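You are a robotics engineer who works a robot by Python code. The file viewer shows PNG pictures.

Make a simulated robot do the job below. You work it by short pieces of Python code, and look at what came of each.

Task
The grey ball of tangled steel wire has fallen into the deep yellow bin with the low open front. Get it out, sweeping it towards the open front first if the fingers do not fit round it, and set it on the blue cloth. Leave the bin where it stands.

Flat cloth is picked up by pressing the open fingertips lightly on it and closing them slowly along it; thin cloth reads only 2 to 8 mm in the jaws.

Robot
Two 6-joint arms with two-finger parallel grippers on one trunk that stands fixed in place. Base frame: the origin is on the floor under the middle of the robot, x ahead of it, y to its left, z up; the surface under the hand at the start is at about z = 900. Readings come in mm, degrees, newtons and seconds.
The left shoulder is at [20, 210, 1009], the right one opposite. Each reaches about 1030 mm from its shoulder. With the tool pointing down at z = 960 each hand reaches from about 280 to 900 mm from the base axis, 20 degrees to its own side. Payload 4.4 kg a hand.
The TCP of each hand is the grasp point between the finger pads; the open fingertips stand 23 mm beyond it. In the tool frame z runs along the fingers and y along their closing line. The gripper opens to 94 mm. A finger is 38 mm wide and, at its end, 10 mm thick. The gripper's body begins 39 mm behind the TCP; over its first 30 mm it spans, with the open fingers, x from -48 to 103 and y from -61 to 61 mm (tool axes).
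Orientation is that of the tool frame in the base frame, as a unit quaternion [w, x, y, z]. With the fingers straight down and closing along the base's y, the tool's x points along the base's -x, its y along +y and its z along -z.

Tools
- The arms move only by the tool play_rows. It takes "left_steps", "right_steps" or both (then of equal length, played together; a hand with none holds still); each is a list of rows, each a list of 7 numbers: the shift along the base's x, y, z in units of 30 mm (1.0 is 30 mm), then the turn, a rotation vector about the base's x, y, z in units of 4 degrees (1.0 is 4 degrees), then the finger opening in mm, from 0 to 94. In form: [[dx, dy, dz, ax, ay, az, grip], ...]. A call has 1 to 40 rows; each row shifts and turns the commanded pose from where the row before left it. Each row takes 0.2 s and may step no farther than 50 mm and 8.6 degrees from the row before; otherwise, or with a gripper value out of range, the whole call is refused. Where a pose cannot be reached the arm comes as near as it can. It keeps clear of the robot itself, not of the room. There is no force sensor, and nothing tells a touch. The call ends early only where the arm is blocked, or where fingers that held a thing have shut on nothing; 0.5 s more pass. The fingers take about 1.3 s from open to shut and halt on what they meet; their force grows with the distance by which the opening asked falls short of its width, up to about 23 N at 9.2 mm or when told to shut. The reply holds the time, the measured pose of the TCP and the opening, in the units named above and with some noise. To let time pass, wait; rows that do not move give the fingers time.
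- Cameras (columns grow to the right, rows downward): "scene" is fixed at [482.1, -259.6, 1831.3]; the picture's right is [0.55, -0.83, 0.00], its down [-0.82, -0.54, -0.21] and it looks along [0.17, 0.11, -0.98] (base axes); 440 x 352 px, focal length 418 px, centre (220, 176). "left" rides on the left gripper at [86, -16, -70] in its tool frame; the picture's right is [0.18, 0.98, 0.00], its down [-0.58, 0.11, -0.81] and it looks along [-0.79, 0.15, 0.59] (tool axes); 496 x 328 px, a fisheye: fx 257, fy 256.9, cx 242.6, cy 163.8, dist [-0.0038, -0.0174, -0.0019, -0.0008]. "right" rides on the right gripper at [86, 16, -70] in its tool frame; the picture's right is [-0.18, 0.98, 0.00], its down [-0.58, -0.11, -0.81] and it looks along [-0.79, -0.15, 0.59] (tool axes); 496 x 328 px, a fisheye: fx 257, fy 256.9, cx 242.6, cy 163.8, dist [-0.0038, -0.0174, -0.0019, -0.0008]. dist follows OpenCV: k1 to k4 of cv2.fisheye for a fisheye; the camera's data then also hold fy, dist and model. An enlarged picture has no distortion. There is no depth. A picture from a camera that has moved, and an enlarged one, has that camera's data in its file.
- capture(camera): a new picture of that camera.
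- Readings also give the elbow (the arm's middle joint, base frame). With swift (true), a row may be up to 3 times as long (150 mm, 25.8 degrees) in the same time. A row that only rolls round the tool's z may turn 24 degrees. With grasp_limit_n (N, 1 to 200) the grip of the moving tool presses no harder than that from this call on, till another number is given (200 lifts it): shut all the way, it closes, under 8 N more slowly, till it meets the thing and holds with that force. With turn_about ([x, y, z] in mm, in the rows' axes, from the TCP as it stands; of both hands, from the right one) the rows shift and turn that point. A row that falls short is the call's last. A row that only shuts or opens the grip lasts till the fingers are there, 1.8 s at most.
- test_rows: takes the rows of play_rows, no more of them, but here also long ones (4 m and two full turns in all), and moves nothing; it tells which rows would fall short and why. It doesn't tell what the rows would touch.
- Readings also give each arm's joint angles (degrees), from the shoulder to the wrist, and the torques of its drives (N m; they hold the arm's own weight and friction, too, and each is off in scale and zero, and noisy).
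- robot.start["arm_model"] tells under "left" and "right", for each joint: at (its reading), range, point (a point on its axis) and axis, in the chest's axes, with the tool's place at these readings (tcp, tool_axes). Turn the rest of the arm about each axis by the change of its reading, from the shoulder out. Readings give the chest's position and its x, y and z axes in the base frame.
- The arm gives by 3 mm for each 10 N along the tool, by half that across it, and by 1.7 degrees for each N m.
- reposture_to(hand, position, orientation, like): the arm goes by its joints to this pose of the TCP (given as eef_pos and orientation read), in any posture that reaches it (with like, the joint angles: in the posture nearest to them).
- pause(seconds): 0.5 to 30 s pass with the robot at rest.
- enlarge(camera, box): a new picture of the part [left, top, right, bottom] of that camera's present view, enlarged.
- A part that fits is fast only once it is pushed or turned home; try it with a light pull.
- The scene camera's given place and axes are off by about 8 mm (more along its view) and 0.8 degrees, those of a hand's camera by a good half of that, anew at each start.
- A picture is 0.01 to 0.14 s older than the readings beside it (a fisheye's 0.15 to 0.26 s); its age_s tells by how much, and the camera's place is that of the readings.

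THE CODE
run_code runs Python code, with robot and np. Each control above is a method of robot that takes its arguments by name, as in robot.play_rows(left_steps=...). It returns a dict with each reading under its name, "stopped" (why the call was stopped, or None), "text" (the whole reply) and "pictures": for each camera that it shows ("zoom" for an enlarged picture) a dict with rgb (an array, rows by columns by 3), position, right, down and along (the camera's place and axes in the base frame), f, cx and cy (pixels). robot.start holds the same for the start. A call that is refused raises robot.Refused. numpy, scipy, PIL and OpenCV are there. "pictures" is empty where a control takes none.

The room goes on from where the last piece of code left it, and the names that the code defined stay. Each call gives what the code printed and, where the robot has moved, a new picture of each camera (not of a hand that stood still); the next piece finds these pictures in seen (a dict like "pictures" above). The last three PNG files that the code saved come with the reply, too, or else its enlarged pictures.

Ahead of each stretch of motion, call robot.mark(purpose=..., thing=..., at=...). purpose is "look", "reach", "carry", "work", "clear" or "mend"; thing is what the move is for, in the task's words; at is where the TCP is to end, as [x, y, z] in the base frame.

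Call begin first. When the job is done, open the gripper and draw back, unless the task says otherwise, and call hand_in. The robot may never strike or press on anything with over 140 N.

Request:
begin()

```text
The code runs in /workdir/runs/start0.
t: 0.0
left_eef_pos: [529.3, 7.7, 1178.0]
left_orientation: [-0.001, 0.0, 1.0, 0.001]
left_opening: 93.9
left_joint angles: [-37.6, 26.5, 0.0, 95.4, -16.7, 71.3, 44.8]
left_joint torques: [-7.42, -27.53, -0.07, -8.25, -1.06, 0.13, 0.08]
left_elbow: [215.1, 206.9, 1437.2]
right_eef_pos: [504.8, -377.5, 1213.1]
right_orientation: [0.0, 0.0, 1.0, 0.0]
right_opening: 94.0
right_joint angles: [-4.6, 8.2, 0.0, 98.0, -20.6, 76.3, 9.9]
right_joint torques: [-7.55, -16.17, 0.2, -10.38, -1.03, -0.06, -0.16]
right_elbow: [129.5, -359.2, 1440.6]
chest position: [-0.3, -0.1, 1008.9]
chest axes: [[1.0, 0.0, 0.0], [0.0, 1.0, 0.0], [0.0, 0.0, 1.0]]
at 0 s; pictures: scene, right, left
```

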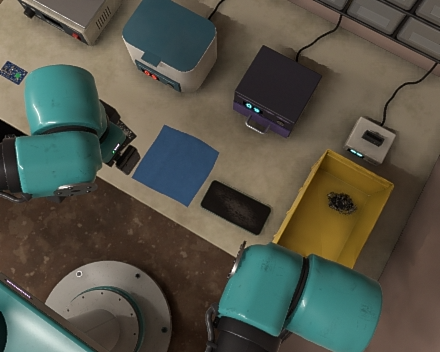

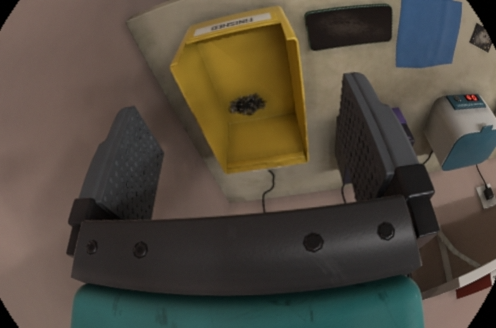

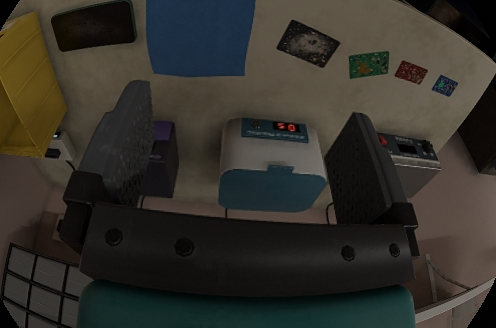

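```python
import pprint
s=robot.start
print(s.keys())
pprint.pprint(s['arm_model'])
for k,v in s['pictures'].items():
    print(k,{a:b for a,b in v.items() if a!='rgb'})
z1=robot.enlarge(camera='scene',box=[260,130,410,280])
z2=robot.enlarge(camera='right',box=[150,0,330,190])
z3=robot.enlarge(camera='scene',box=[110,100,290,250])
for z in (z1,z2,z3):
    print({a:(b if a!='rgb' else b.shape) for a,b in z['pictures']['zoom'].items()})
```

```text
dict_keys(['stopped', 'text', 't', 'left_eef_pos', 'left_orientation', 'left_opening', 'left_joint angles', 'left_joint torques', 'left_elbow', 'right_eef_pos', 'right_orientation', 'right_opening', 'right_joint angles', 'right_joint torques', 'right_elbow', 'chest position', 'chest axes', 'pictures', 'arm_model'])
{'left': {'at': [-37.63, 26.52, 0.0, 95.45, -16.65, 71.35, 44.84],
          'axis': [[0.0, 0.3429, 0.9394],
                   [0.6106, 0.7439, -0.2716],
                   [0.0, 0.0, 0.0],
                   [0.6106, 0.7439, -0.2716],
                   [-0.6718, 0.6681, 0.3198],
                   [0.7051, 0.7091, -0.0001],
                   [0.0, 0.0001, 1.0]],
          'point': [[20.0, 148.4, -167.7],
                    [20.0, 209.6, 0.0],
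                    [69.6, 216.7, 131.0],
                    [214.4, 206.0, 427.2],
                    [311.3, 126.3, 426.5],
                    [530.3, 8.1, 346.0],
                    [530.3, 8.1, 276.0]],
          'range': [[-129.0, 129.0],
                    [-84.0, 118.0],
                    [0.0, 0.0],
                    [2.0, 147.0],
                    [-164.0, 164.0],
                    [-115.0, 115.0],
                    [-172.0, 172.0]],
          'slides': [False, False, False, False, False, False, False],
          'tcp': [530.3, 8.1, 169.0],
          'tool_axes': [[-1.0, 0.0, 0.0],
                        [0.0, 1.0, -0.0001],
                        [0.0, -0.0001, -1.0]]},
 'right': {'at': [-4.58, 8.2, 0.0, 98.04, -20.59, 76.32, 9.95],
           'axis': [[0.0, 0.3429, -0.9394],
                    [-0.0798, 0.9364, 0.3418],
                    [0.0, 0.0, 0.0],
                    [-0.0798, 0.9364, 0.3418],
                    [0.957, 0.1679, -0.2365],
                    [-0.1728, 0.985, 0.0],
                    [0.0, 0.0001, -1.0]],
           'point': [[20.0, -148.4, -167.7],
                     [20.0, -209.6, 0.0],
                     [39.9, -255.7, 131.0],
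                     [127.0, -358.3, 432.2],
                     [251.8, -351.0, 441.5],
                     [505.1, -378.3, 381.9],
                     [505.1, -378.3, 311.9]],
           'range': [[-129.0, 129.0],
                     [-84.0, 118.0],
                     [0.0, 0.0],
                     [2.0, 147.0],
                     [-164.0, 164.0],
                     [-115.0, 115.0],
                     [-172.0, 172.0]],
           'slides': [False, False, False, False, False, False, False],
           'tcp': [505.1, -378.3, 204.9],
           'tool_axes': [[-1.0, -0.0001, 0.0],
                         [-0.0001, 1.0, 0.0],
                         [0.0, 0.0001, -1.0]]}}
scene {'position': array([ 482.1, -259.6, 1831.3]), 'right': array([ 0.5514, -0.8342,  0.    ]), 'down': array([-0.8164, -0.5397, -0.2054]), 'along': array([ 0.1713,  0.1132, -0.9787]), 'f': 418.5, 'cx': 220.0, 'cy': 176.0, 'age_s': 0.084}
right {'position': array([ 419.1, -361.4, 1284.1]), 'right': array([ 0.1854,  0.9826, -0.0018]), 'down': array([ 0.5808, -0.1082,  0.8068]), 'along': array([ 0.7926, -0.1506, -0.5908]), 'f': 257.0, 'cx': 242.6, 'cy': 163.8, 'fy': 256.9, 'dist': array([-0.0038, -0.0174, -0.0019, -0.0008]), 'model': 'fisheye', 'age_s': 0.164}
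left {'position': array([ 445.1,   -6.8, 1248.7]), 'right': array([-1.842e-01,  9.829e-01, -6.000e-04]), 'down': array([0.5803, 0.1093, 0.8071]), 'along': array([ 0.7933,  0.1483, -0.5904]), 'f': 257.0, 'cx': 242.6, 'cy': 163.8, 'fy': 256.9, 'dist': array([-0.0038, -0.0174, -0.0019, -0.0008]), 'model': 'fisheye', 'age_s': 0.205}
{'position': array([ 482.1, -259.6, 1831.3]), 'right': array([ 0.5514, -0.8342,  0.    ]), 'down': array([-0.8164, -0.5397, -0.2054]), 'along': array([ 0.1713,  0.1132, -0.9787]), 'f': 982.2, 'cx': -49.9, 'cy': 107.9, 'age_s': 0.084, 'rgb': (352, 440, 3)}
{'position': array([ 419.1, -361.4, 1284.1]), 'right': array([ 0.1854,  0.9826, -0.0018]), 'down': array([ 0.5808, -0.1082,  0.8068]), 'along': array([ 0.7926, -0.1506, -0.5908]), 'f': 551.7, 'cx': 255.5, 'cy': 436.7, 'age_s': 0.164, 'rgb': (496, 496, 3)}
{'position': array([ 482.1, -259.6, 1831.3]), 'right': array([ 0.5514, -0.8342,  0.    ]), 'down': array([-0.8164, -0.5397, -0.2054]), 'along': array([ 0.1713,  0.1132, -0.9787]), 'f': 982.2, 'cx': 266.9, 'cy': 178.3, 'age_s': 0.084, 'rgb': (352, 440, 3)}
at 0 s; pictures: 002_zoom.png, 003_zoom.png, 004_zoom.png
```

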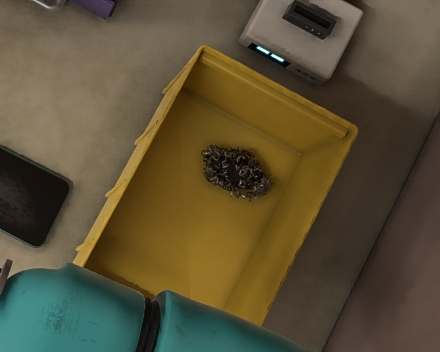

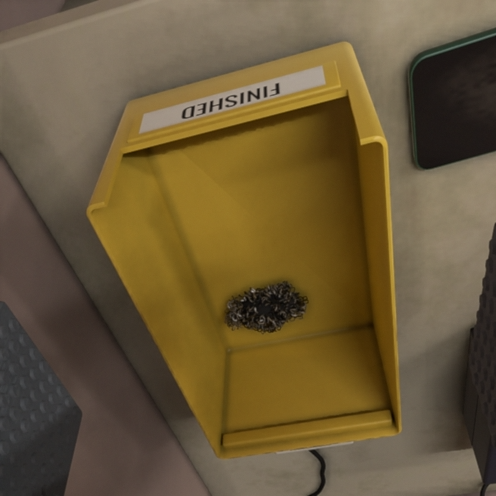

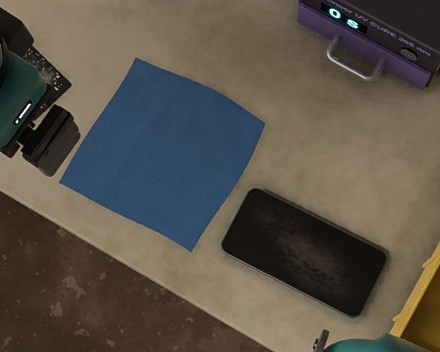

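```python
import cv2
from PIL import Image
def ray(p,u,v):
    if p.get('model')=='fisheye':
        K=np.array([[p['f'],0,p['cx']],[0,p['fy'],p['cy']],[0,0,1]])
        x,y=cv2.fisheye.undistortPoints(np.array([[[u,v]]],float),K,np.array(p['dist'],float))[0,0]
    else:
        x=(u-p['cx'])/p['f'];y=(v-p['cy'])/p['f']
    d=np.array(p['along'])+x*np.array(p['right'])+y*np.array(p['down'])
    return np.array(p['position'],float),d/np.linalg.norm(d)
def tri(*rs):
    A=np.zeros((3,3));b=np.zeros(3)
    for o,d in rs:
        M=np.eye(3)-np.outer(d,d);A+=M;b+=M@o
    X=np.linalg.solve(A,b)
    return X.round(1),[round(float(np.linalg.norm(np.cross(X-o,d))),1) for o,d in rs]
def onz(p,u,v,z):
    o,d=ray(p,u,v);return (o+d*(z-o[2])/d[2]).round(1)
def proj(p,X):
    q=np.array(X,float)-p['position'];c=np.array([q@p['right'],q@p['down'],q@p['along']])
    if p.get('model')=='fisheye':
        K=np.array([[p['f'],0,p['cx']],[0,p['fy'],p['cy']],[0,0,1]])
        return cv2.fisheye.projectPoints(c.reshape(1,1,3),np.zeros(3),np.zeros(3),K,np.array(p['dist'],float))[0][0,0]
    return np.array([p['cx']+p['f']*c[0]/c[2],p['cy']+p['f']*c[1]/c[2]])
S1=z1['pictures']['zoom'];R1=z2['pictures']['zoom'];S3=z3['pictures']['zoom']
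for n,a,b in [('rim back left',(203,46),(400,433)),('rim back right',(357,129),(219,457)),('ball',(236,171),(266,307)),('floor back right',(302,154),(228,350)),('rim front left',(83,252),(384,140))]:
    print(n,tri(ray(S1,*a),ray(R1,*b)))
for uv in [(136,58),(265,124),(191,251),(60,182)]: print(onz(S3,*uv,900))
z4=robot.enlarge(camera='scene',box=[310,175,375,230])
z5=robot.enlarge(camera='right',box=[215,75,285,135])
for i,z in enumerate((z4,z5)):
    print({a:(b if a!='rgb' else b.shape) for a,b in z['pictures']['zoom'].items()})
Image.fromarray(R1['rgb']).resize((992,992),Image.LANCZOS).save('r1.png')
Image.fromarray(z4['pictures']['zoom']['rgb']).resize((880,704),Image.LANCZOS).save('s4.png')
Image.fromarray(z5['pictures']['zoom']['rgb']).resize((992,992),Image.LANCZOS).save('r5.png')
```

```text
rim back left (array([ 787.4, -315.2, 1021.9]), [1.1, 1.1])
rim back right (array([ 797.8, -463.2, 1018.9]), [1.9, 1.9])
ball (array([ 744.7, -414. ,  898.8]), [0.0, 0.0])
floor back right (array([ 795.7, -460.3,  893.6]), [0.5, 0.5])
rim front left (array([ 588.5, -322.9,  958.4]), [5.6, 5.6])
[675.3  24.1 900. ]
[ 689.4 -120.3  900. ]
[ 546.1 -130.6  900. ]
[531.6  13.2 900. ]
{'position': array([ 482.1, -259.6, 1831.3]), 'right': array([ 0.5514, -0.8342,  0.    ]), 'down': array([-0.8164, -0.5397, -0.2054]), 'along': array([ 0.1713,  0.1132, -0.9787]), 'f': 2678.7, 'cx': -564.0, 'cy': 6.4, 'age_s': 0.084, 'rgb': (352, 440, 3)}
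{'position': array([ 419.1, -361.4, 1284.1]), 'right': array([ 0.1854,  0.9826, -0.0018]), 'down': array([ 0.5808, -0.1082,  0.8068]), 'along': array([ 0.7926, -0.1506, -0.5908]), 'f': 1733.6, 'cx': 194.6, 'cy': 660.7, 'age_s': 0.164, 'rgb': (496, 496, 3)}
at 0 s; pictures: r1.png, s4.png, r5.png
```

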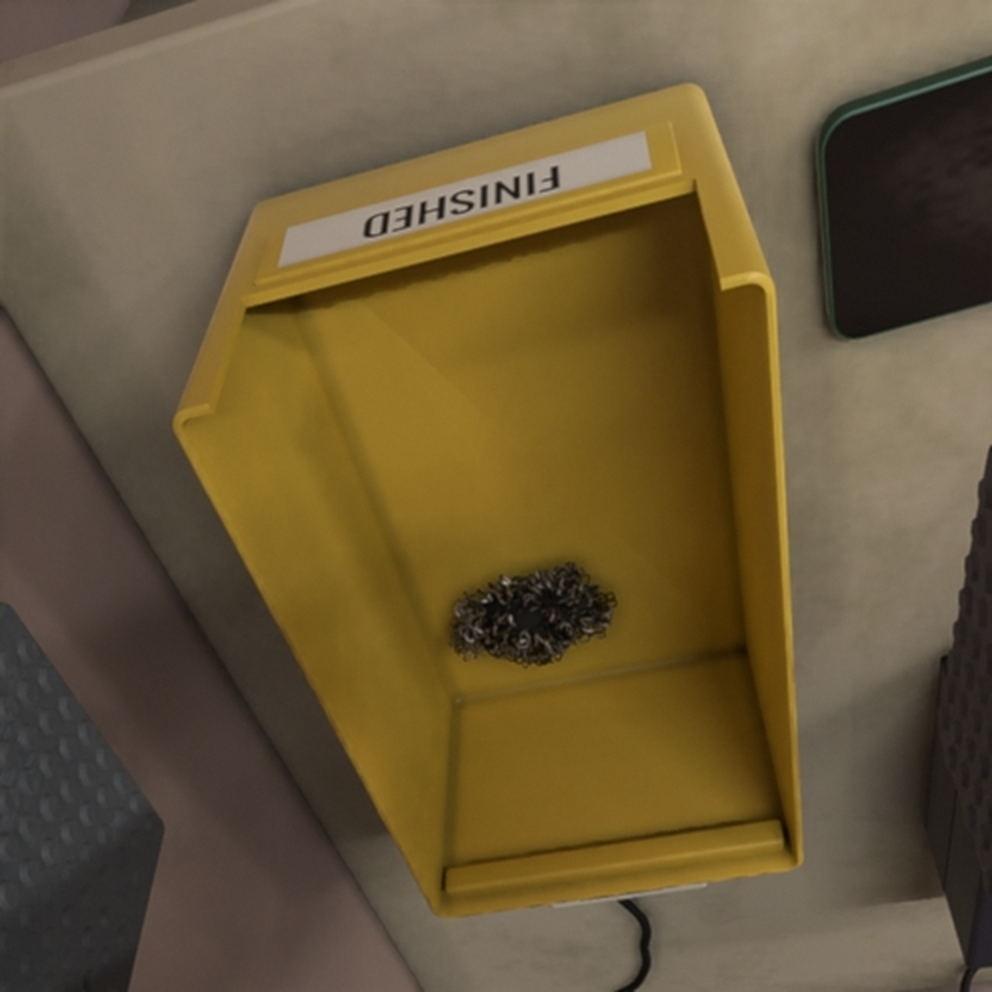

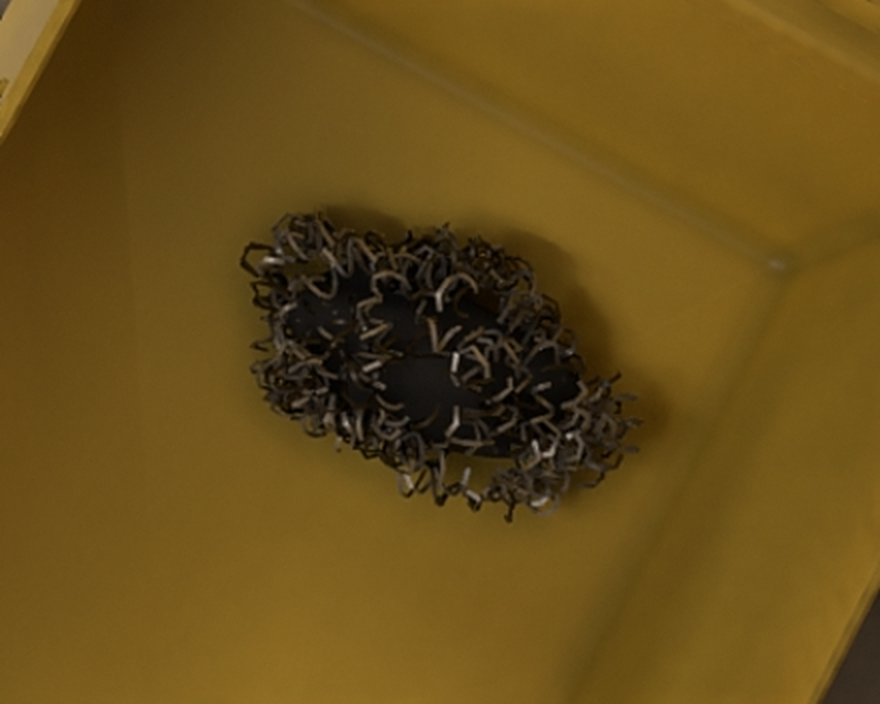

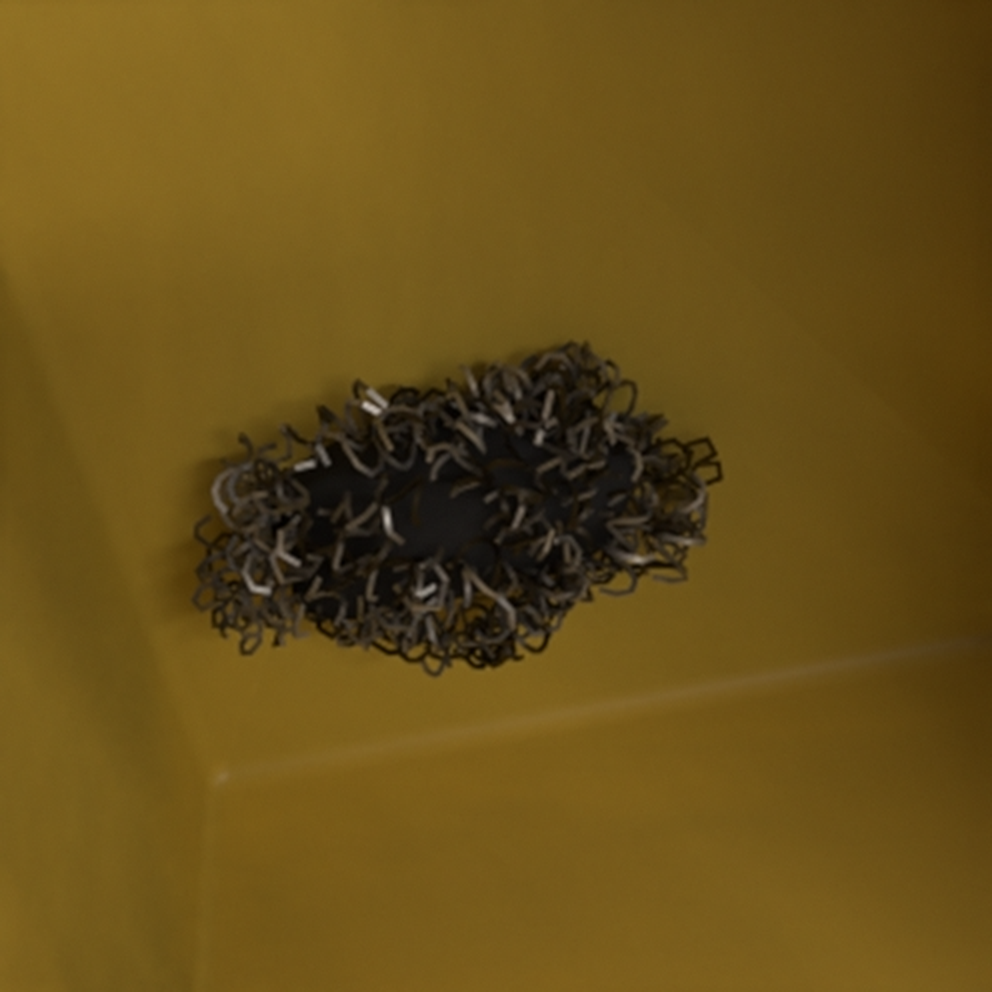

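```python
z6=robot.enlarge(camera='scene',box=[60,90,160,190])
Image.fromarray(z6['pictures']['zoom']['rgb']).resize((880,704),Image.LANCZOS).save('a.png')
R0=s['pictures']['right'];L0=s['pictures']['left'];S0=s['pictures']['scene']
def gam(im,g=0.7): return (255*(im/255.)**g).astype(np.uint8)
Image.fromarray(gam(R0['rgb'])).resize((1488,984),Image.LANCZOS).save('b.png')
Image.fromarray(gam(L0['rgb'])).resize((1488,984),Image.LANCZOS).save('c.png')
```

```text
at 0 s; pictures: a.png, b.png, c.png
```

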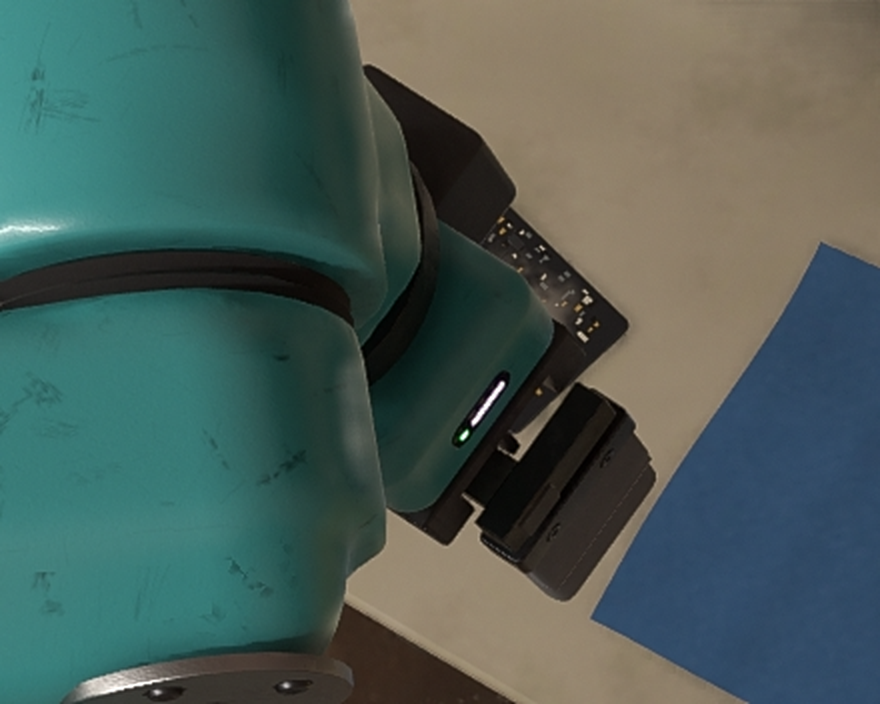

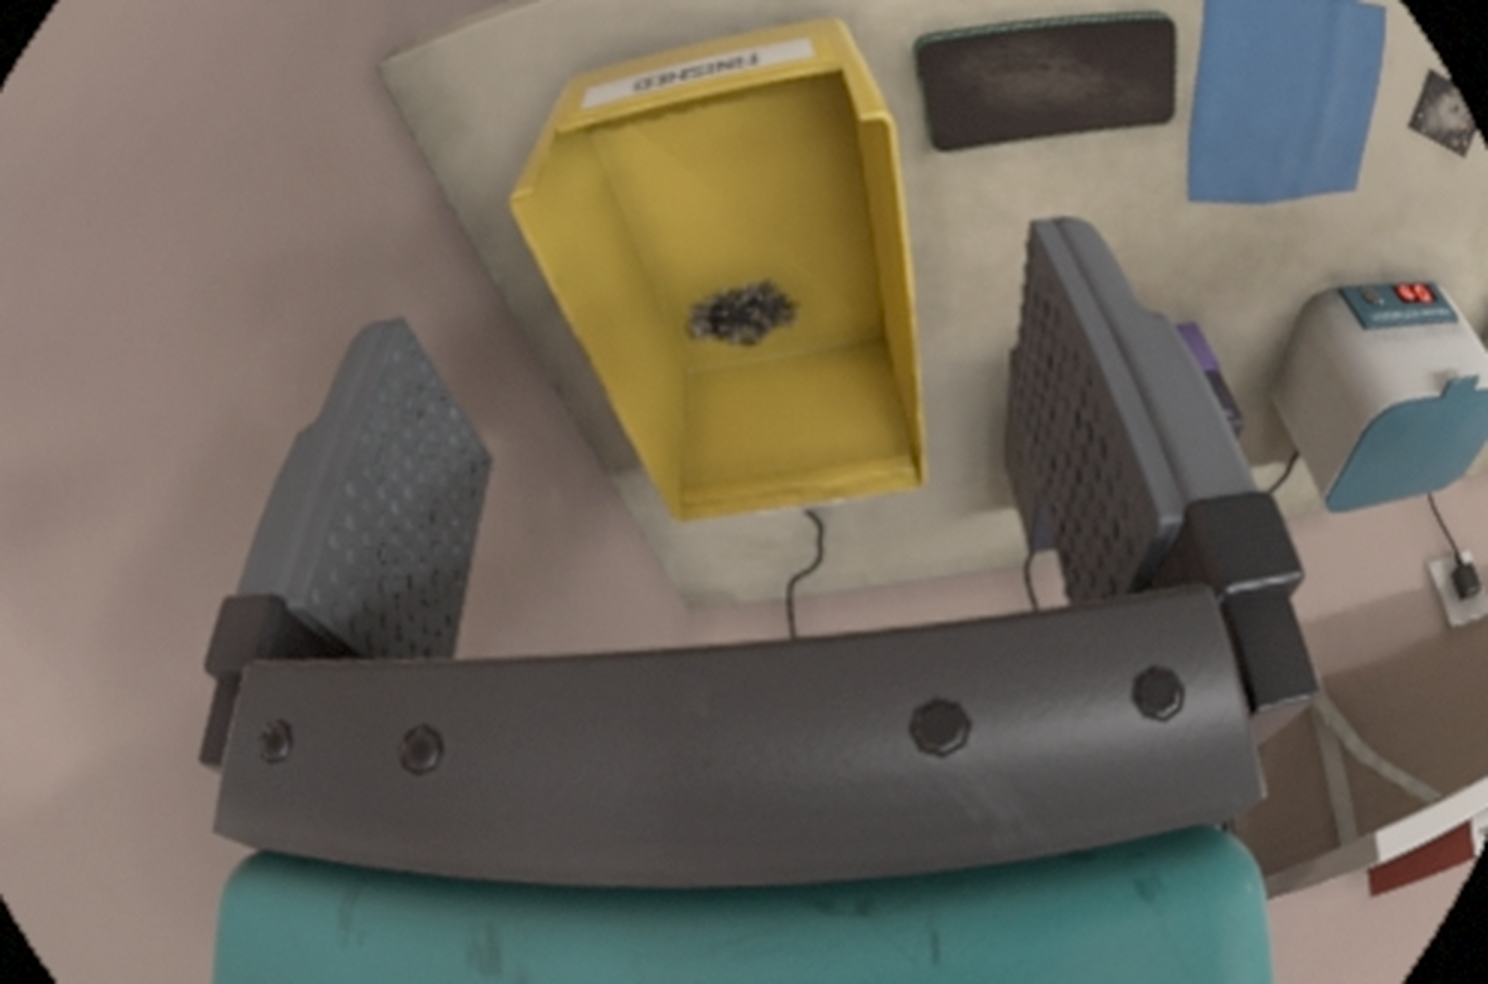

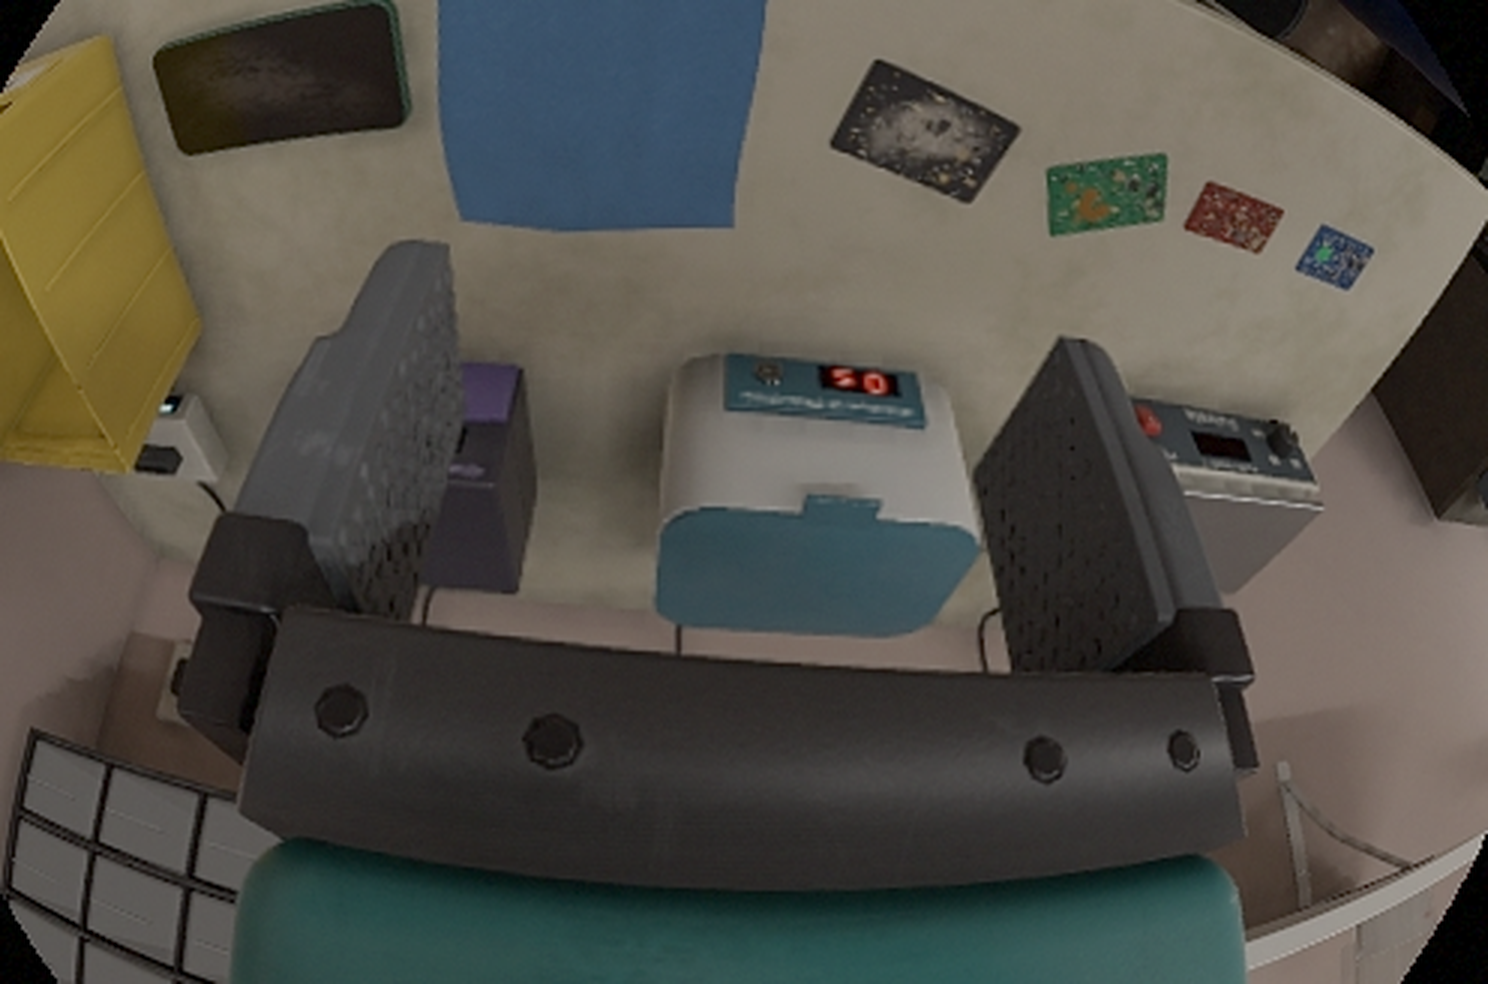

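```python
from scipy.spatial.transform import Rotation as Rot
def Rq(q): return Rot.from_quat([q[1],q[2],q[3],q[0]]).as_matrix()
def toolray(p,st,h,u,v):
    o,d=ray(p,u,v);R=Rq(st[h+'_orientation']);return R.T@(o-np.array(st[h+'_eef_pos'])),R.T@d
f3=lambda a:((a[0]+.5)/3-.5,(a[1]+.5)/3-.5)
for n,a,b in [('screw1',(274,741),(342,710)),('screw2',(421,749),(552,741)),('screw3',(940,727),(1045,759)),('screw4',(1158,692),(1184,750)),
 ('rail -y front',(245,661),(286,607)),('rail -y back',(214,830),(238,810)),('rail +y front',(1213,588),(1212,675)),('rail +y back',(1265,795),(1246,835)),
 ('tip -y',(403,319),(448,243)),('tip +y',(1032,222),(1061,338)),('tip -y far',(492,460),(468,380)),('tip +y far',(1008,365),(975,475)),
 ('carrier -y',(205,668),(190,598)),('carrier +y',(1301,577),(1254,680)),('teal -y',(214,975),(231,975)),('teal +y',(1271,975),(1245,975))]:
    print(n,tri(toolray(R0,s,'right',*f3(a)),toolray(L0,s,'left',*f3(b))))
S6=z6['pictures']['zoom']
im=np.array(Image.fromarray(S6['rgb']).resize((880,704),Image.LANCZOS))
Rl=Rq(s['left_orientation']);Pl=np.array(s['left_eef_pos'])
def poly(im,p,pts,k,col,closed=True):
    q=np.array([(proj(p,X)+.5)*k-.5 for X in pts]);cv2.polylines(im,[np.round(q).astype(np.int32)],closed,col,1,cv2.LINE_AA)
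poly(im,S6,[Pl+Rl@np.array(t) for t in [(19,-57,23),(-19,-57,23),(-19,-61,-39),(19,-61,-39)]],2,(255,0,0))
for z in (-39,-60,-100):
    poly(im,S6,[Pl+Rl@np.array(t) for t in [(30,-47,z),(-30,-47,z),(-30,47,z),(30,47,z)]],2,(255,255,0))
Image.fromarray(im).save('a.png')
z7=robot.enlarge(camera='scene',box=[190,230,400,352])
Image.fromarray(z7['pictures']['zoom']['rgb']).resize((880,704),Image.LANCZOS).save('b.png')
z8=robot.enlarge(camera='scene',box=[0,55,160,215])
Image.fromarray(z8['pictures']['zoom']['rgb']).resize((880,704),Image.LANCZOS).save('c.png')
```

```text
screw1 (array([ 39.5, -29.9, -56.7]), [0.2, 0.2])
screw2 (array([ 36.8, -16.8, -55.9]), [0.3, 0.3])
screw3 (array([ 32.5,  21.2, -54.5]), [0.5, 0.5])
screw4 (array([ 31.1,  38.5, -54. ]), [0.6, 0.6])
rail -y front (array([ 39.9, -35.4, -50.1]), [0.7, 0.7])
rail -y back (array([ 39.1, -35.7, -64.7]), [0.1, 0.1])
rail +y front (array([ 30. ,  46.5, -45.7]), [0.7, 0.7])
rail +y back (array([ 29.4,  46.8, -63.4]), [0.4, 0.4])
tip -y (array([ 32.6, -36.8,   0.2]), [1.6, 1.6])
tip +y (array([28. , 43.7,  6.5]), [1.8, 1.8])
tip -y far (array([  4.8, -36.6,   1.6]), [0.9, 0.9])
tip +y far (array([ 4.6, 40.4,  1.8]), [3.9, 3.9])
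carrier -y (array([ 36.3, -45.4, -49.2]), [0.6, 0.6])
carrier +y (array([ 25.5,  59.1, -44.3]), [0.9, 0.9])
teal -y (array([ 37. , -35.6, -76.4]), [1.2, 1.2])
teal +y (array([ 27.3,  46.2, -77.9]), [0.3, 0.3])
at 0 s; pictures: a.png, b.png, c.png
```

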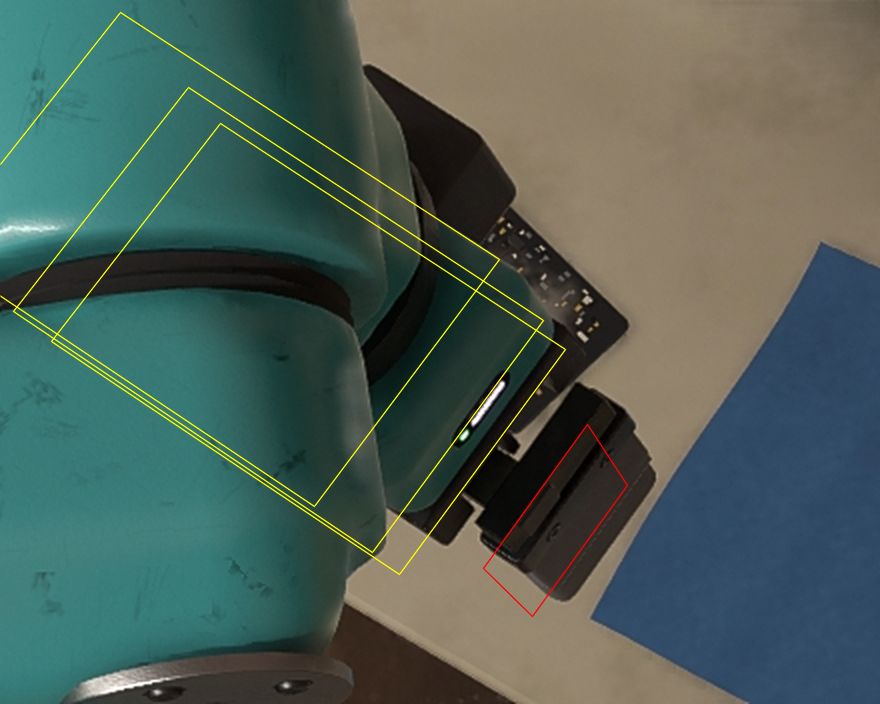

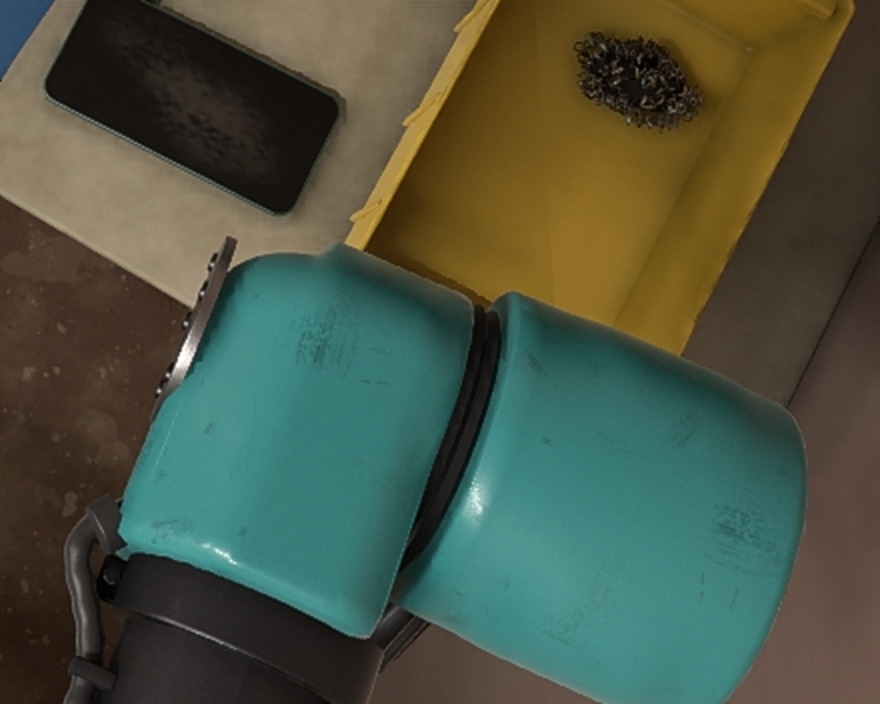

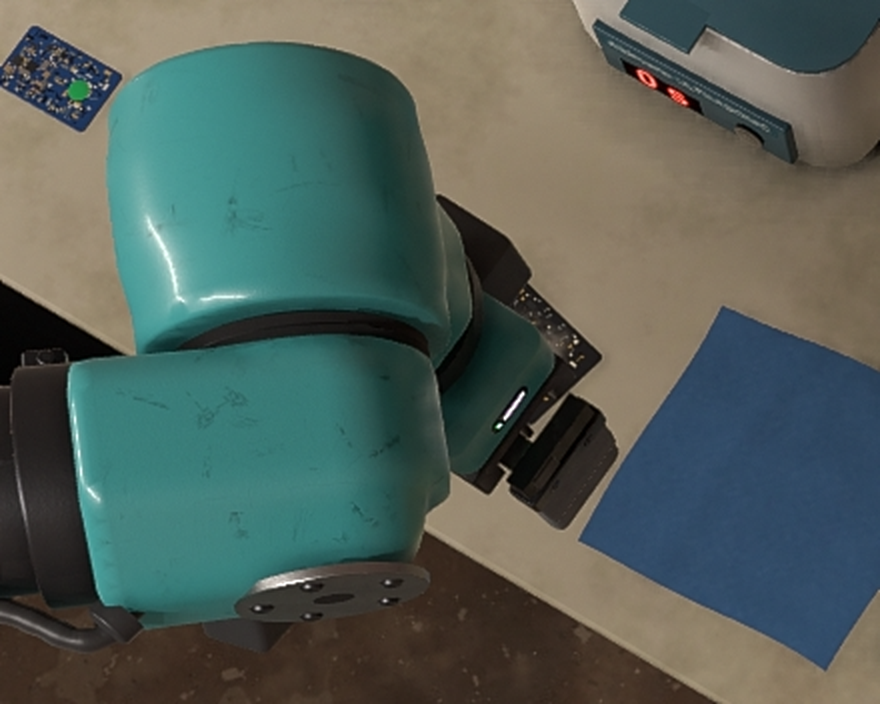

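```python
def zoom(cam,box,fn=None,k=2,g=0.75):
    p=robot.enlarge(camera=cam,box=box)['pictures']['zoom']
    if fn:
        h,w=p['rgb'].shape[:2];Image.fromarray(gam(p['rgb'],g)).resize((w*k,h*k),Image.LANCZOS).save(fn)
    return p
Sa=zoom('scene',[305,140,405,220],'a.png')
Ra=zoom('right',[215,85,315,180],'b.png')
Rf=zoom('right',[55,95,185,260],'c.png')
```

```text
at 0 s; pictures: a.png, b.png, c.png
```

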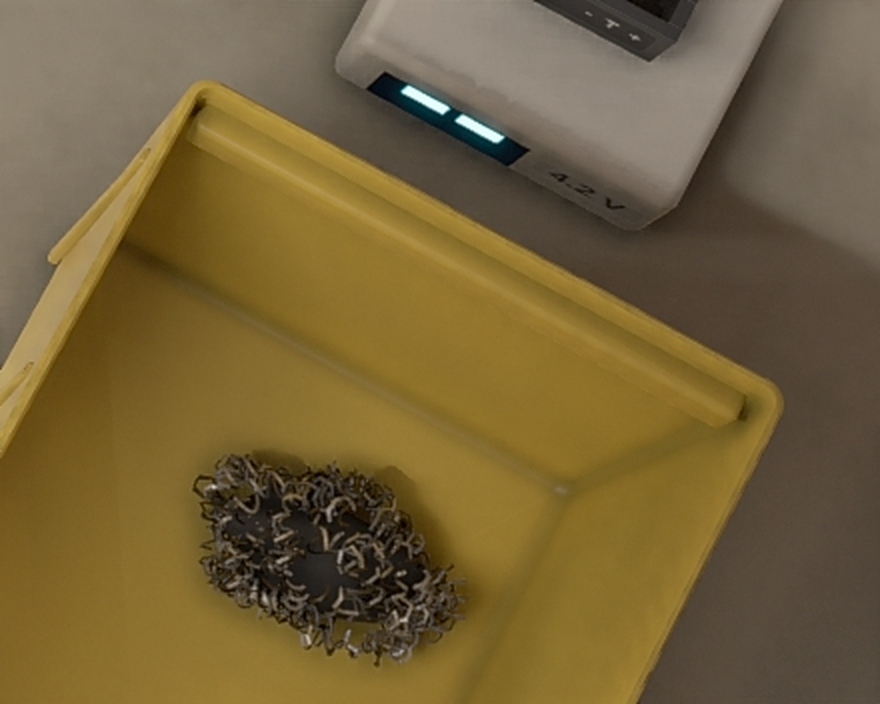

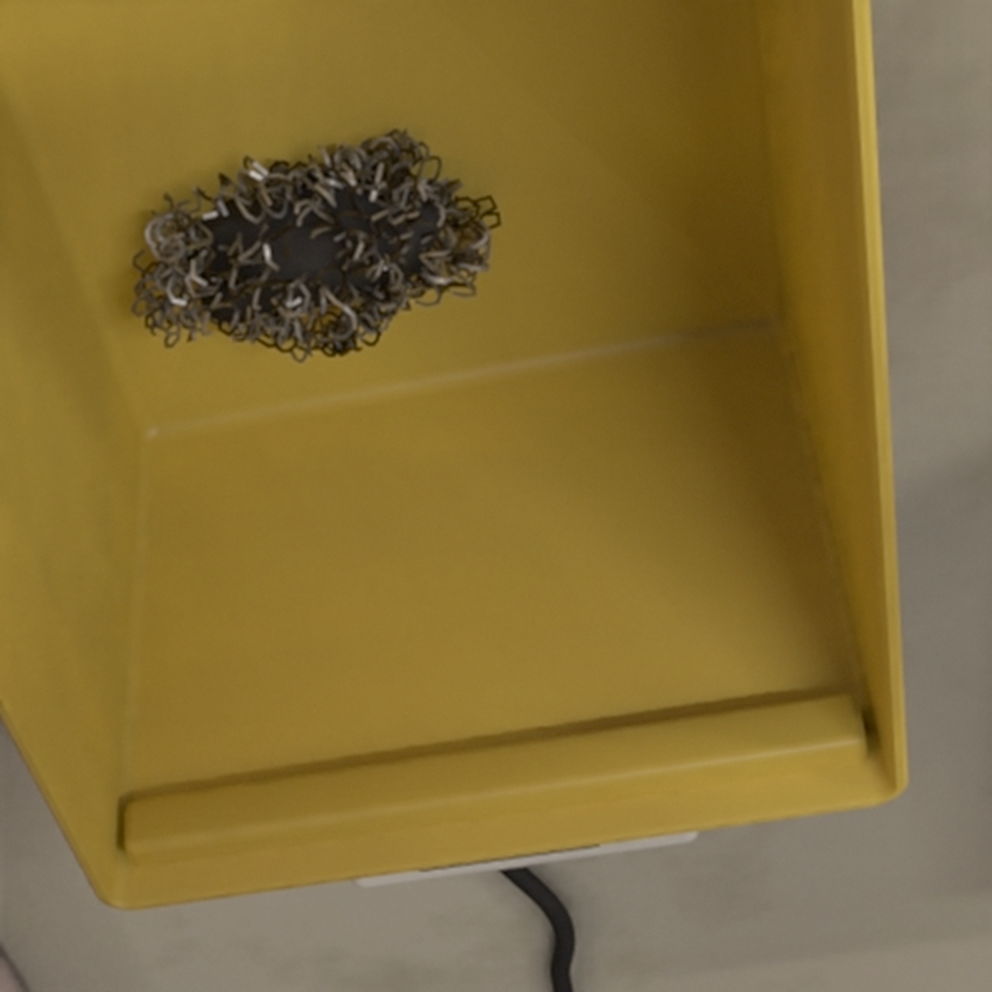

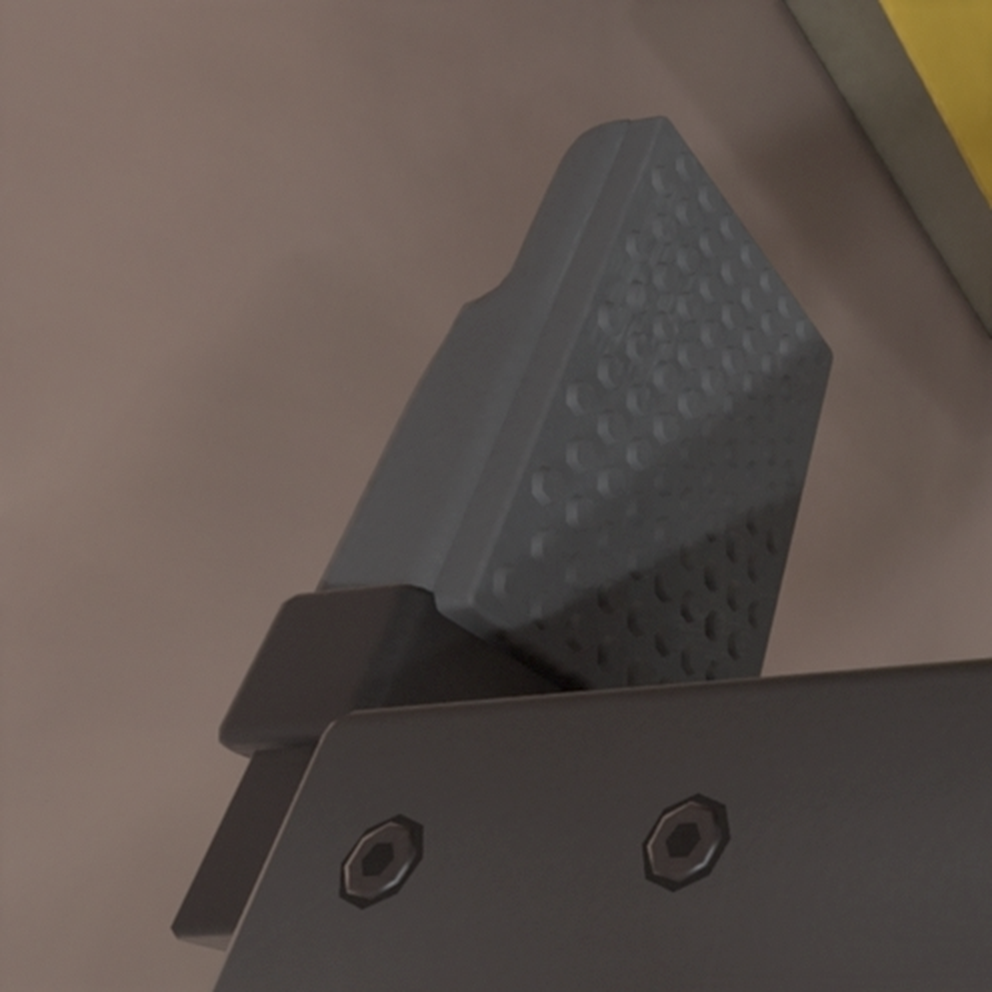

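```python
Rg=zoom('right',[320,60,445,245],'a.png')
Rb=zoom('right',[160,0,230,85],'b.png')
Rc=zoom('right',[250,0,320,60],'c.png')
```

```text
at 0 s; pictures: a.png, b.png, c.png
```

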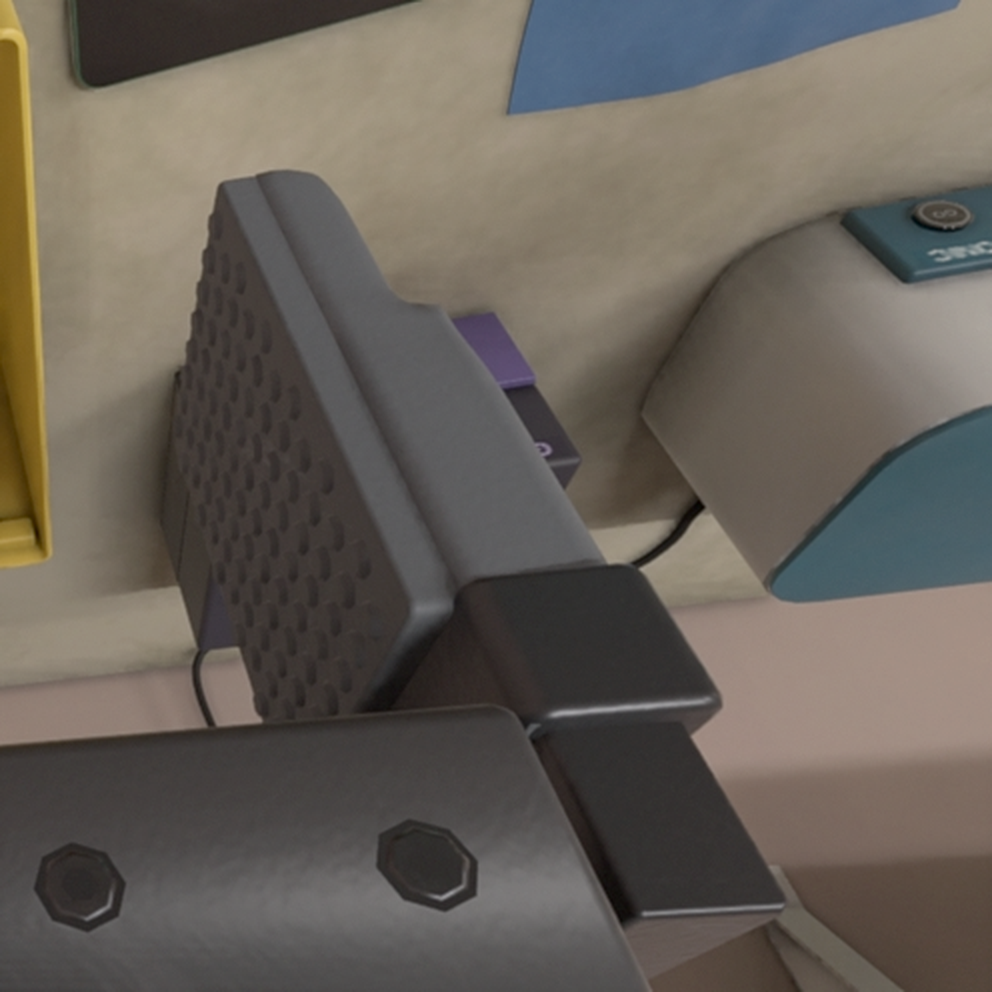

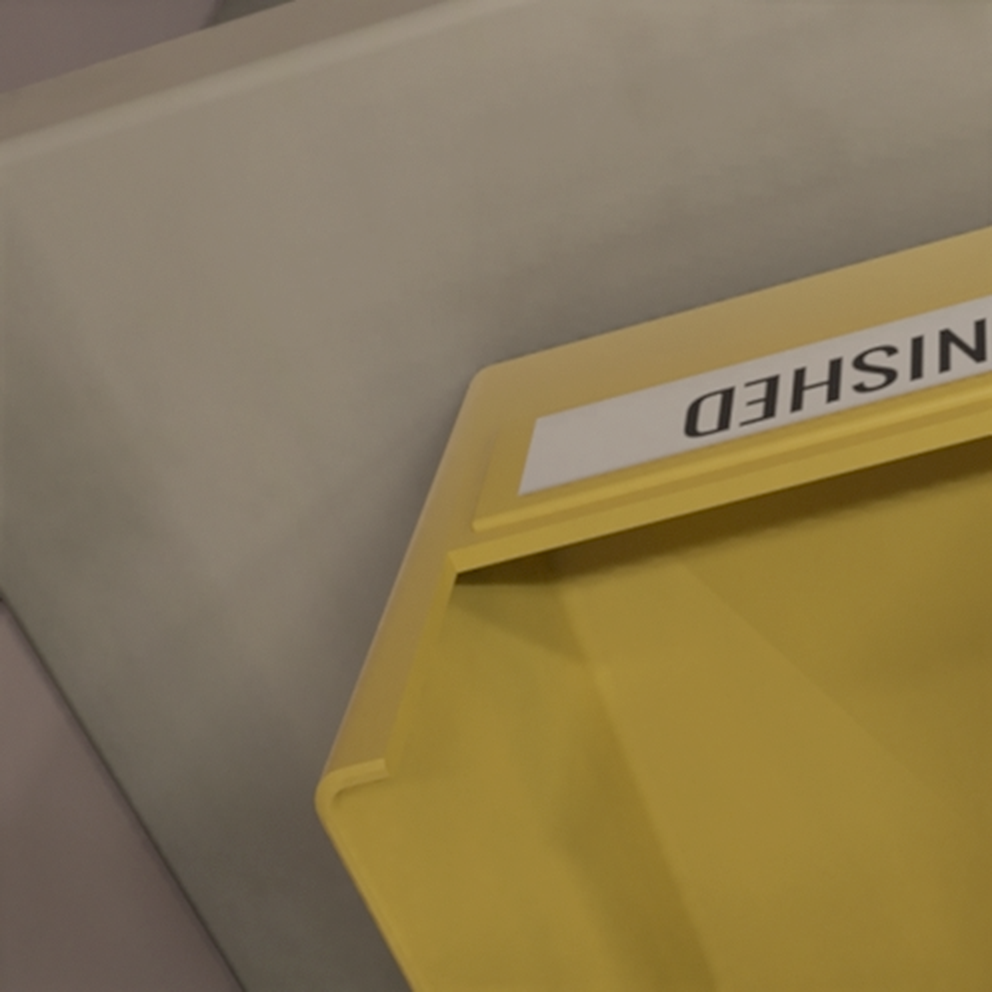

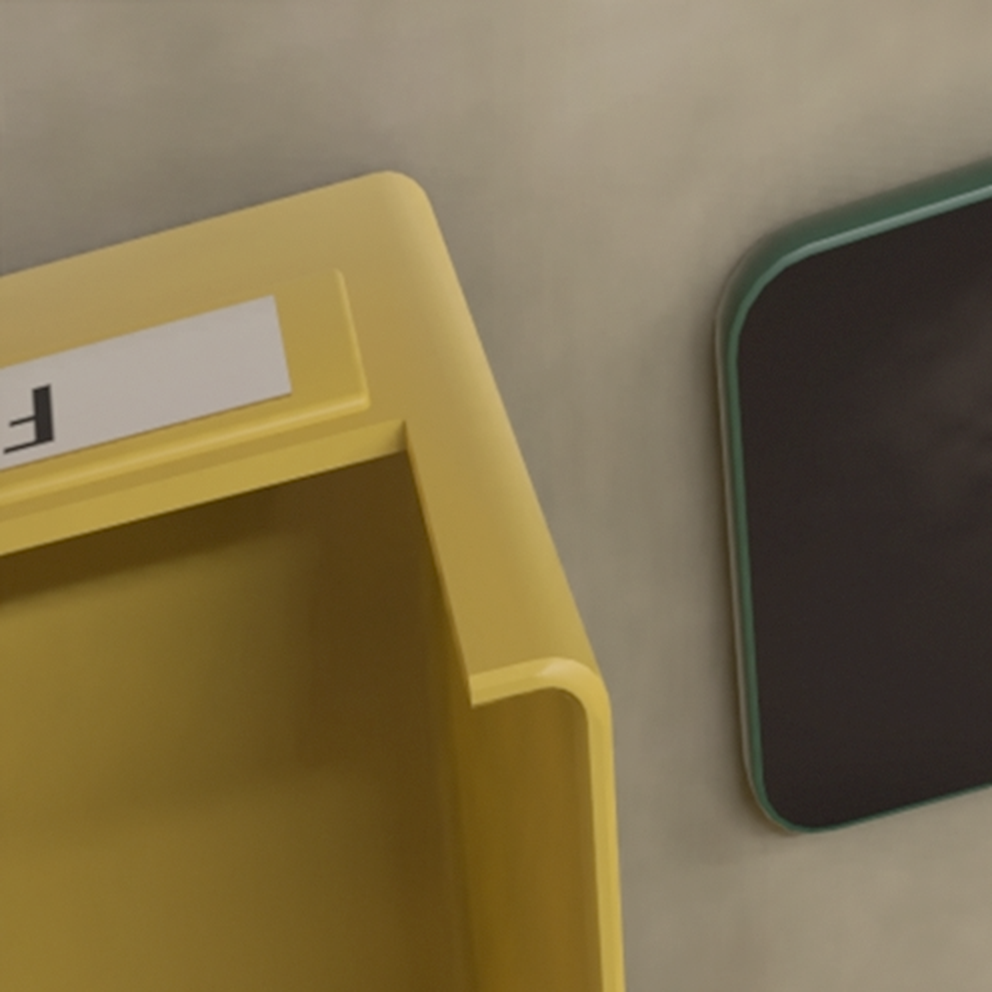

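```python
from scipy.optimize import least_squares
h2=lambda a:((a[0]+.5)/2-.5,(a[1]+.5)/2-.5)
def onx(r,x): o,d=r;return (o+d*(x-o[0])/d[0]).round(1)
print('cam in tool',toolray(Rf,s,'right',0,0)[0])
for n,p,a,x in [('-y tip in',Rf,(665,115),19),('-y tip far',Rf,(833,355),-19),('-y tip out',Rf,(580,130),19),('-y step a',Rf,(510,275),19),('-y step b',Rf,(465,305),19),('-y base out',Rf,(318,588),19),('-y pad top',Rf,(472,608),19),
  ('+y tip in',Rg,(221,182),19),('+y tip far',Rg,(174,440),-19),('+y tip out',Rg,(322,172),19),('+y step a',Rg,(392,292),19),('+y step b',Rg,(440,307),19),('+y base out',Rg,(606,562),19),('+y pad top',Rg,(414,612),19)]:
    print(n,onx(toolray(p,s,'right',*h2(a)),x))
for n,a,b in [('rim BL',(203,85),(902,790)),('rim BR',(777,397),(112,903)),('floor BR',(562,489),(151,433)),('ledge R',(741,401),(131,856)),('ball hl',(340,558),(267,253)),('ball loop',(195,487),(497,212))]:
    print(n,tri(ray(Sa,*h2(a)),ray(Ra,*h2(b))))
print('cloth',tri(ray(S3,265,124),ray(Rg,*h2((509,113))),ray(L0,*f3((462,220)))), tri(ray(S3,136,58),ray(R0,*f3((1356,190))),ray(L0,*f3((734,227)))))
for zz in (1020,1025):
    print('rim front',onz(Rb,*h2((318,790)),zz),onz(Rc,*h2((598,675)),zz))
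print('foot front',onz(Rb,*h2((478,368)),900),onz(Rc,*h2((412,172)),900))
def tool_R(yaw=0,tilt=0,roll=0):
    # tilt: fingertips lean away from the robot; roll: fingertips lean to the right
    return (Rot.from_euler('z',yaw,degrees=True)*Rot.from_euler('x',-roll,degrees=True)*Rot.from_euler('y',-tilt,degrees=True)).as_matrix()@np.diag([-1.,1,-1])
print(tool_R(4,8,2).round(3))
def rows_from(P0,R0_,poses,grips):
    rows=[];P=np.array(P0,float);R=R0_
    for (p,r),g in zip(poses,grips):
        rows.append([*((np.array(p)-P)/30),*(np.degrees(Rot.from_matrix(r@R.T).as_rotvec())/4),float(g)]);P=np.array(p,float);R=r
    return [[float(x) for x in r] for r in rows]
def line(P0,R0_,P1,R1_,n,ease=True):
    rv=Rot.from_matrix(R1_@R0_.T).as_rotvec();out=[]
    for i in range(1,n+1):
        t=i/n
        if ease: t=t*t*(3-2*t)
        out.append((np.array(P0)+(np.array(P1,float)-P0)*t,Rot.from_rotvec(rv*t).as_matrix()@R0_))
    return out
Pc=np.array(s['right_eef_pos']);Rcmd=Rq(s['right_orientation'])
print(robot.test_rows(right_steps=rows_from(Pc,Rcmd,[((705,-398,1075),tool_R(4,8)),((738,-412,932),tool_R(4,8))],[84,84]))['text'])
```

```text
cam in tool [ 85.7  16.1 -71. ]
-y tip in [ 19.  -51.6  22.2]
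-y tip far [-19.  -51.   21.2]
-y tip out [ 19. -61.  22.]
-y step a [ 19.  -61.2   2.1]
-y step b [ 19.  -64.5  -1. ]
-y base out [ 19.  -65.2 -29.4]
-y pad top [ 19.  -50.8 -32.4]
+y tip in [19.  49.1 22.4]
+y tip far [-19.   48.5  21. ]
+y tip out [19.  58.7 21.4]
+y step a [19.  59.   2.2]
+y step b [19.  62.  -0.6]
+y base out [ 19.   62.9 -28.9]
+y pad top [ 19.   49.2 -31.5]
rim BL (array([ 788.2, -315.2, 1020.4]), [1.5, 1.5])
rim BR (array([ 797.1, -462.5, 1020.2]), [1.8, 1.8])
floor BR (array([ 793.7, -458.3,  895.9]), [1.3, 1.3])
ledge R (array([ 795.5, -458.6, 1010.5]), [1.9, 1.9])
ball hl (array([ 746.9, -421.3,  896.4]), [3.0, 3.0])
ball loop (array([ 740.3, -376.7,  902.6]), [0.5, 0.5])
cloth (array([ 691.3, -113.9,  893.7]), [5.5, 4.5, 5.3]) (array([675.8,  34.1, 894.1]), [7.9, 4.5, 6.7])
rim front [ 561.4 -477.7 1020. ] [ 553.5 -325.8 1020. ]
rim front [ 558.7 -475.5 1025. ] [ 551.  -326.5 1025. ]
foot front [ 559.7 -471.9  900. ] [ 553.1 -330.8  900. ]
[[-0.988 -0.07   0.141]
 [-0.074  0.997 -0.025]
 [-0.139 -0.035 -0.99 ]]
every row is in reach
at 0 s; pictures: scene
```

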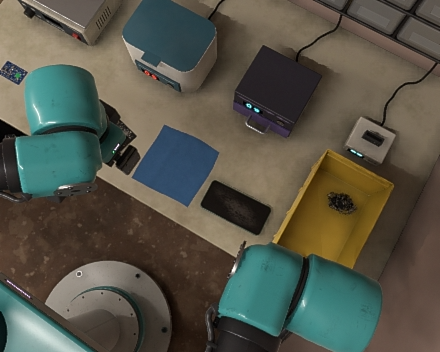

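```python
Gc=94.
def go(poses,g1=None,grips=None,**kw):
    global Pc,Rcmd,Gc,last
    n=len(poses)
    if grips is None: grips=[Gc if g1 is None else g1]*n
    last=robot.play_rows(right_steps=rows_from(Pc,Rcmd,poses,grips),**kw)
    Pc=np.array(poses[-1][0],float);Rcmd=poses[-1][1];Gc=grips[-1]
    print('stopped',last['stopped'],'cmd',Pc.round(1))
    for k in ('t','right_eef_pos','right_orientation','right_opening','right_joint angles','right_joint torques','right_elbow'): print(k,last[k])
    print('rot err',np.degrees(Rot.from_matrix(Rq(last['right_orientation'])@Rcmd.T).as_rotvec()).round(2))
    return last
P1=np.array([680,-402,1055.])
robot.mark(purpose='reach',thing='grey ball of tangled steel wire',at=P1.tolist())
m1=go(line(Pc,Rcmd,P1,tool_R(3.3,8,0),10),84)
```

```text
stopped None cmd [ 680. -402. 1055.]
t 2.5
right_eef_pos [678.5, -402.4, 1057.0]
right_orientation [0.069, -0.026, 0.997, 0.003]
right_opening 84.0
right_joint angles [3.6, 31.3, 0.0, 84.8, -22.7, 56.3, 3.3]
right_joint torques [-11.86, -28.7, 0.29, -10.0, -0.81, -0.24, -0.18]
right_elbow [297.7, -356.8, 1358.1]
rot err [ 0.13  0.09 -0.3 ]
at 2 s; pictures: scene, right
```

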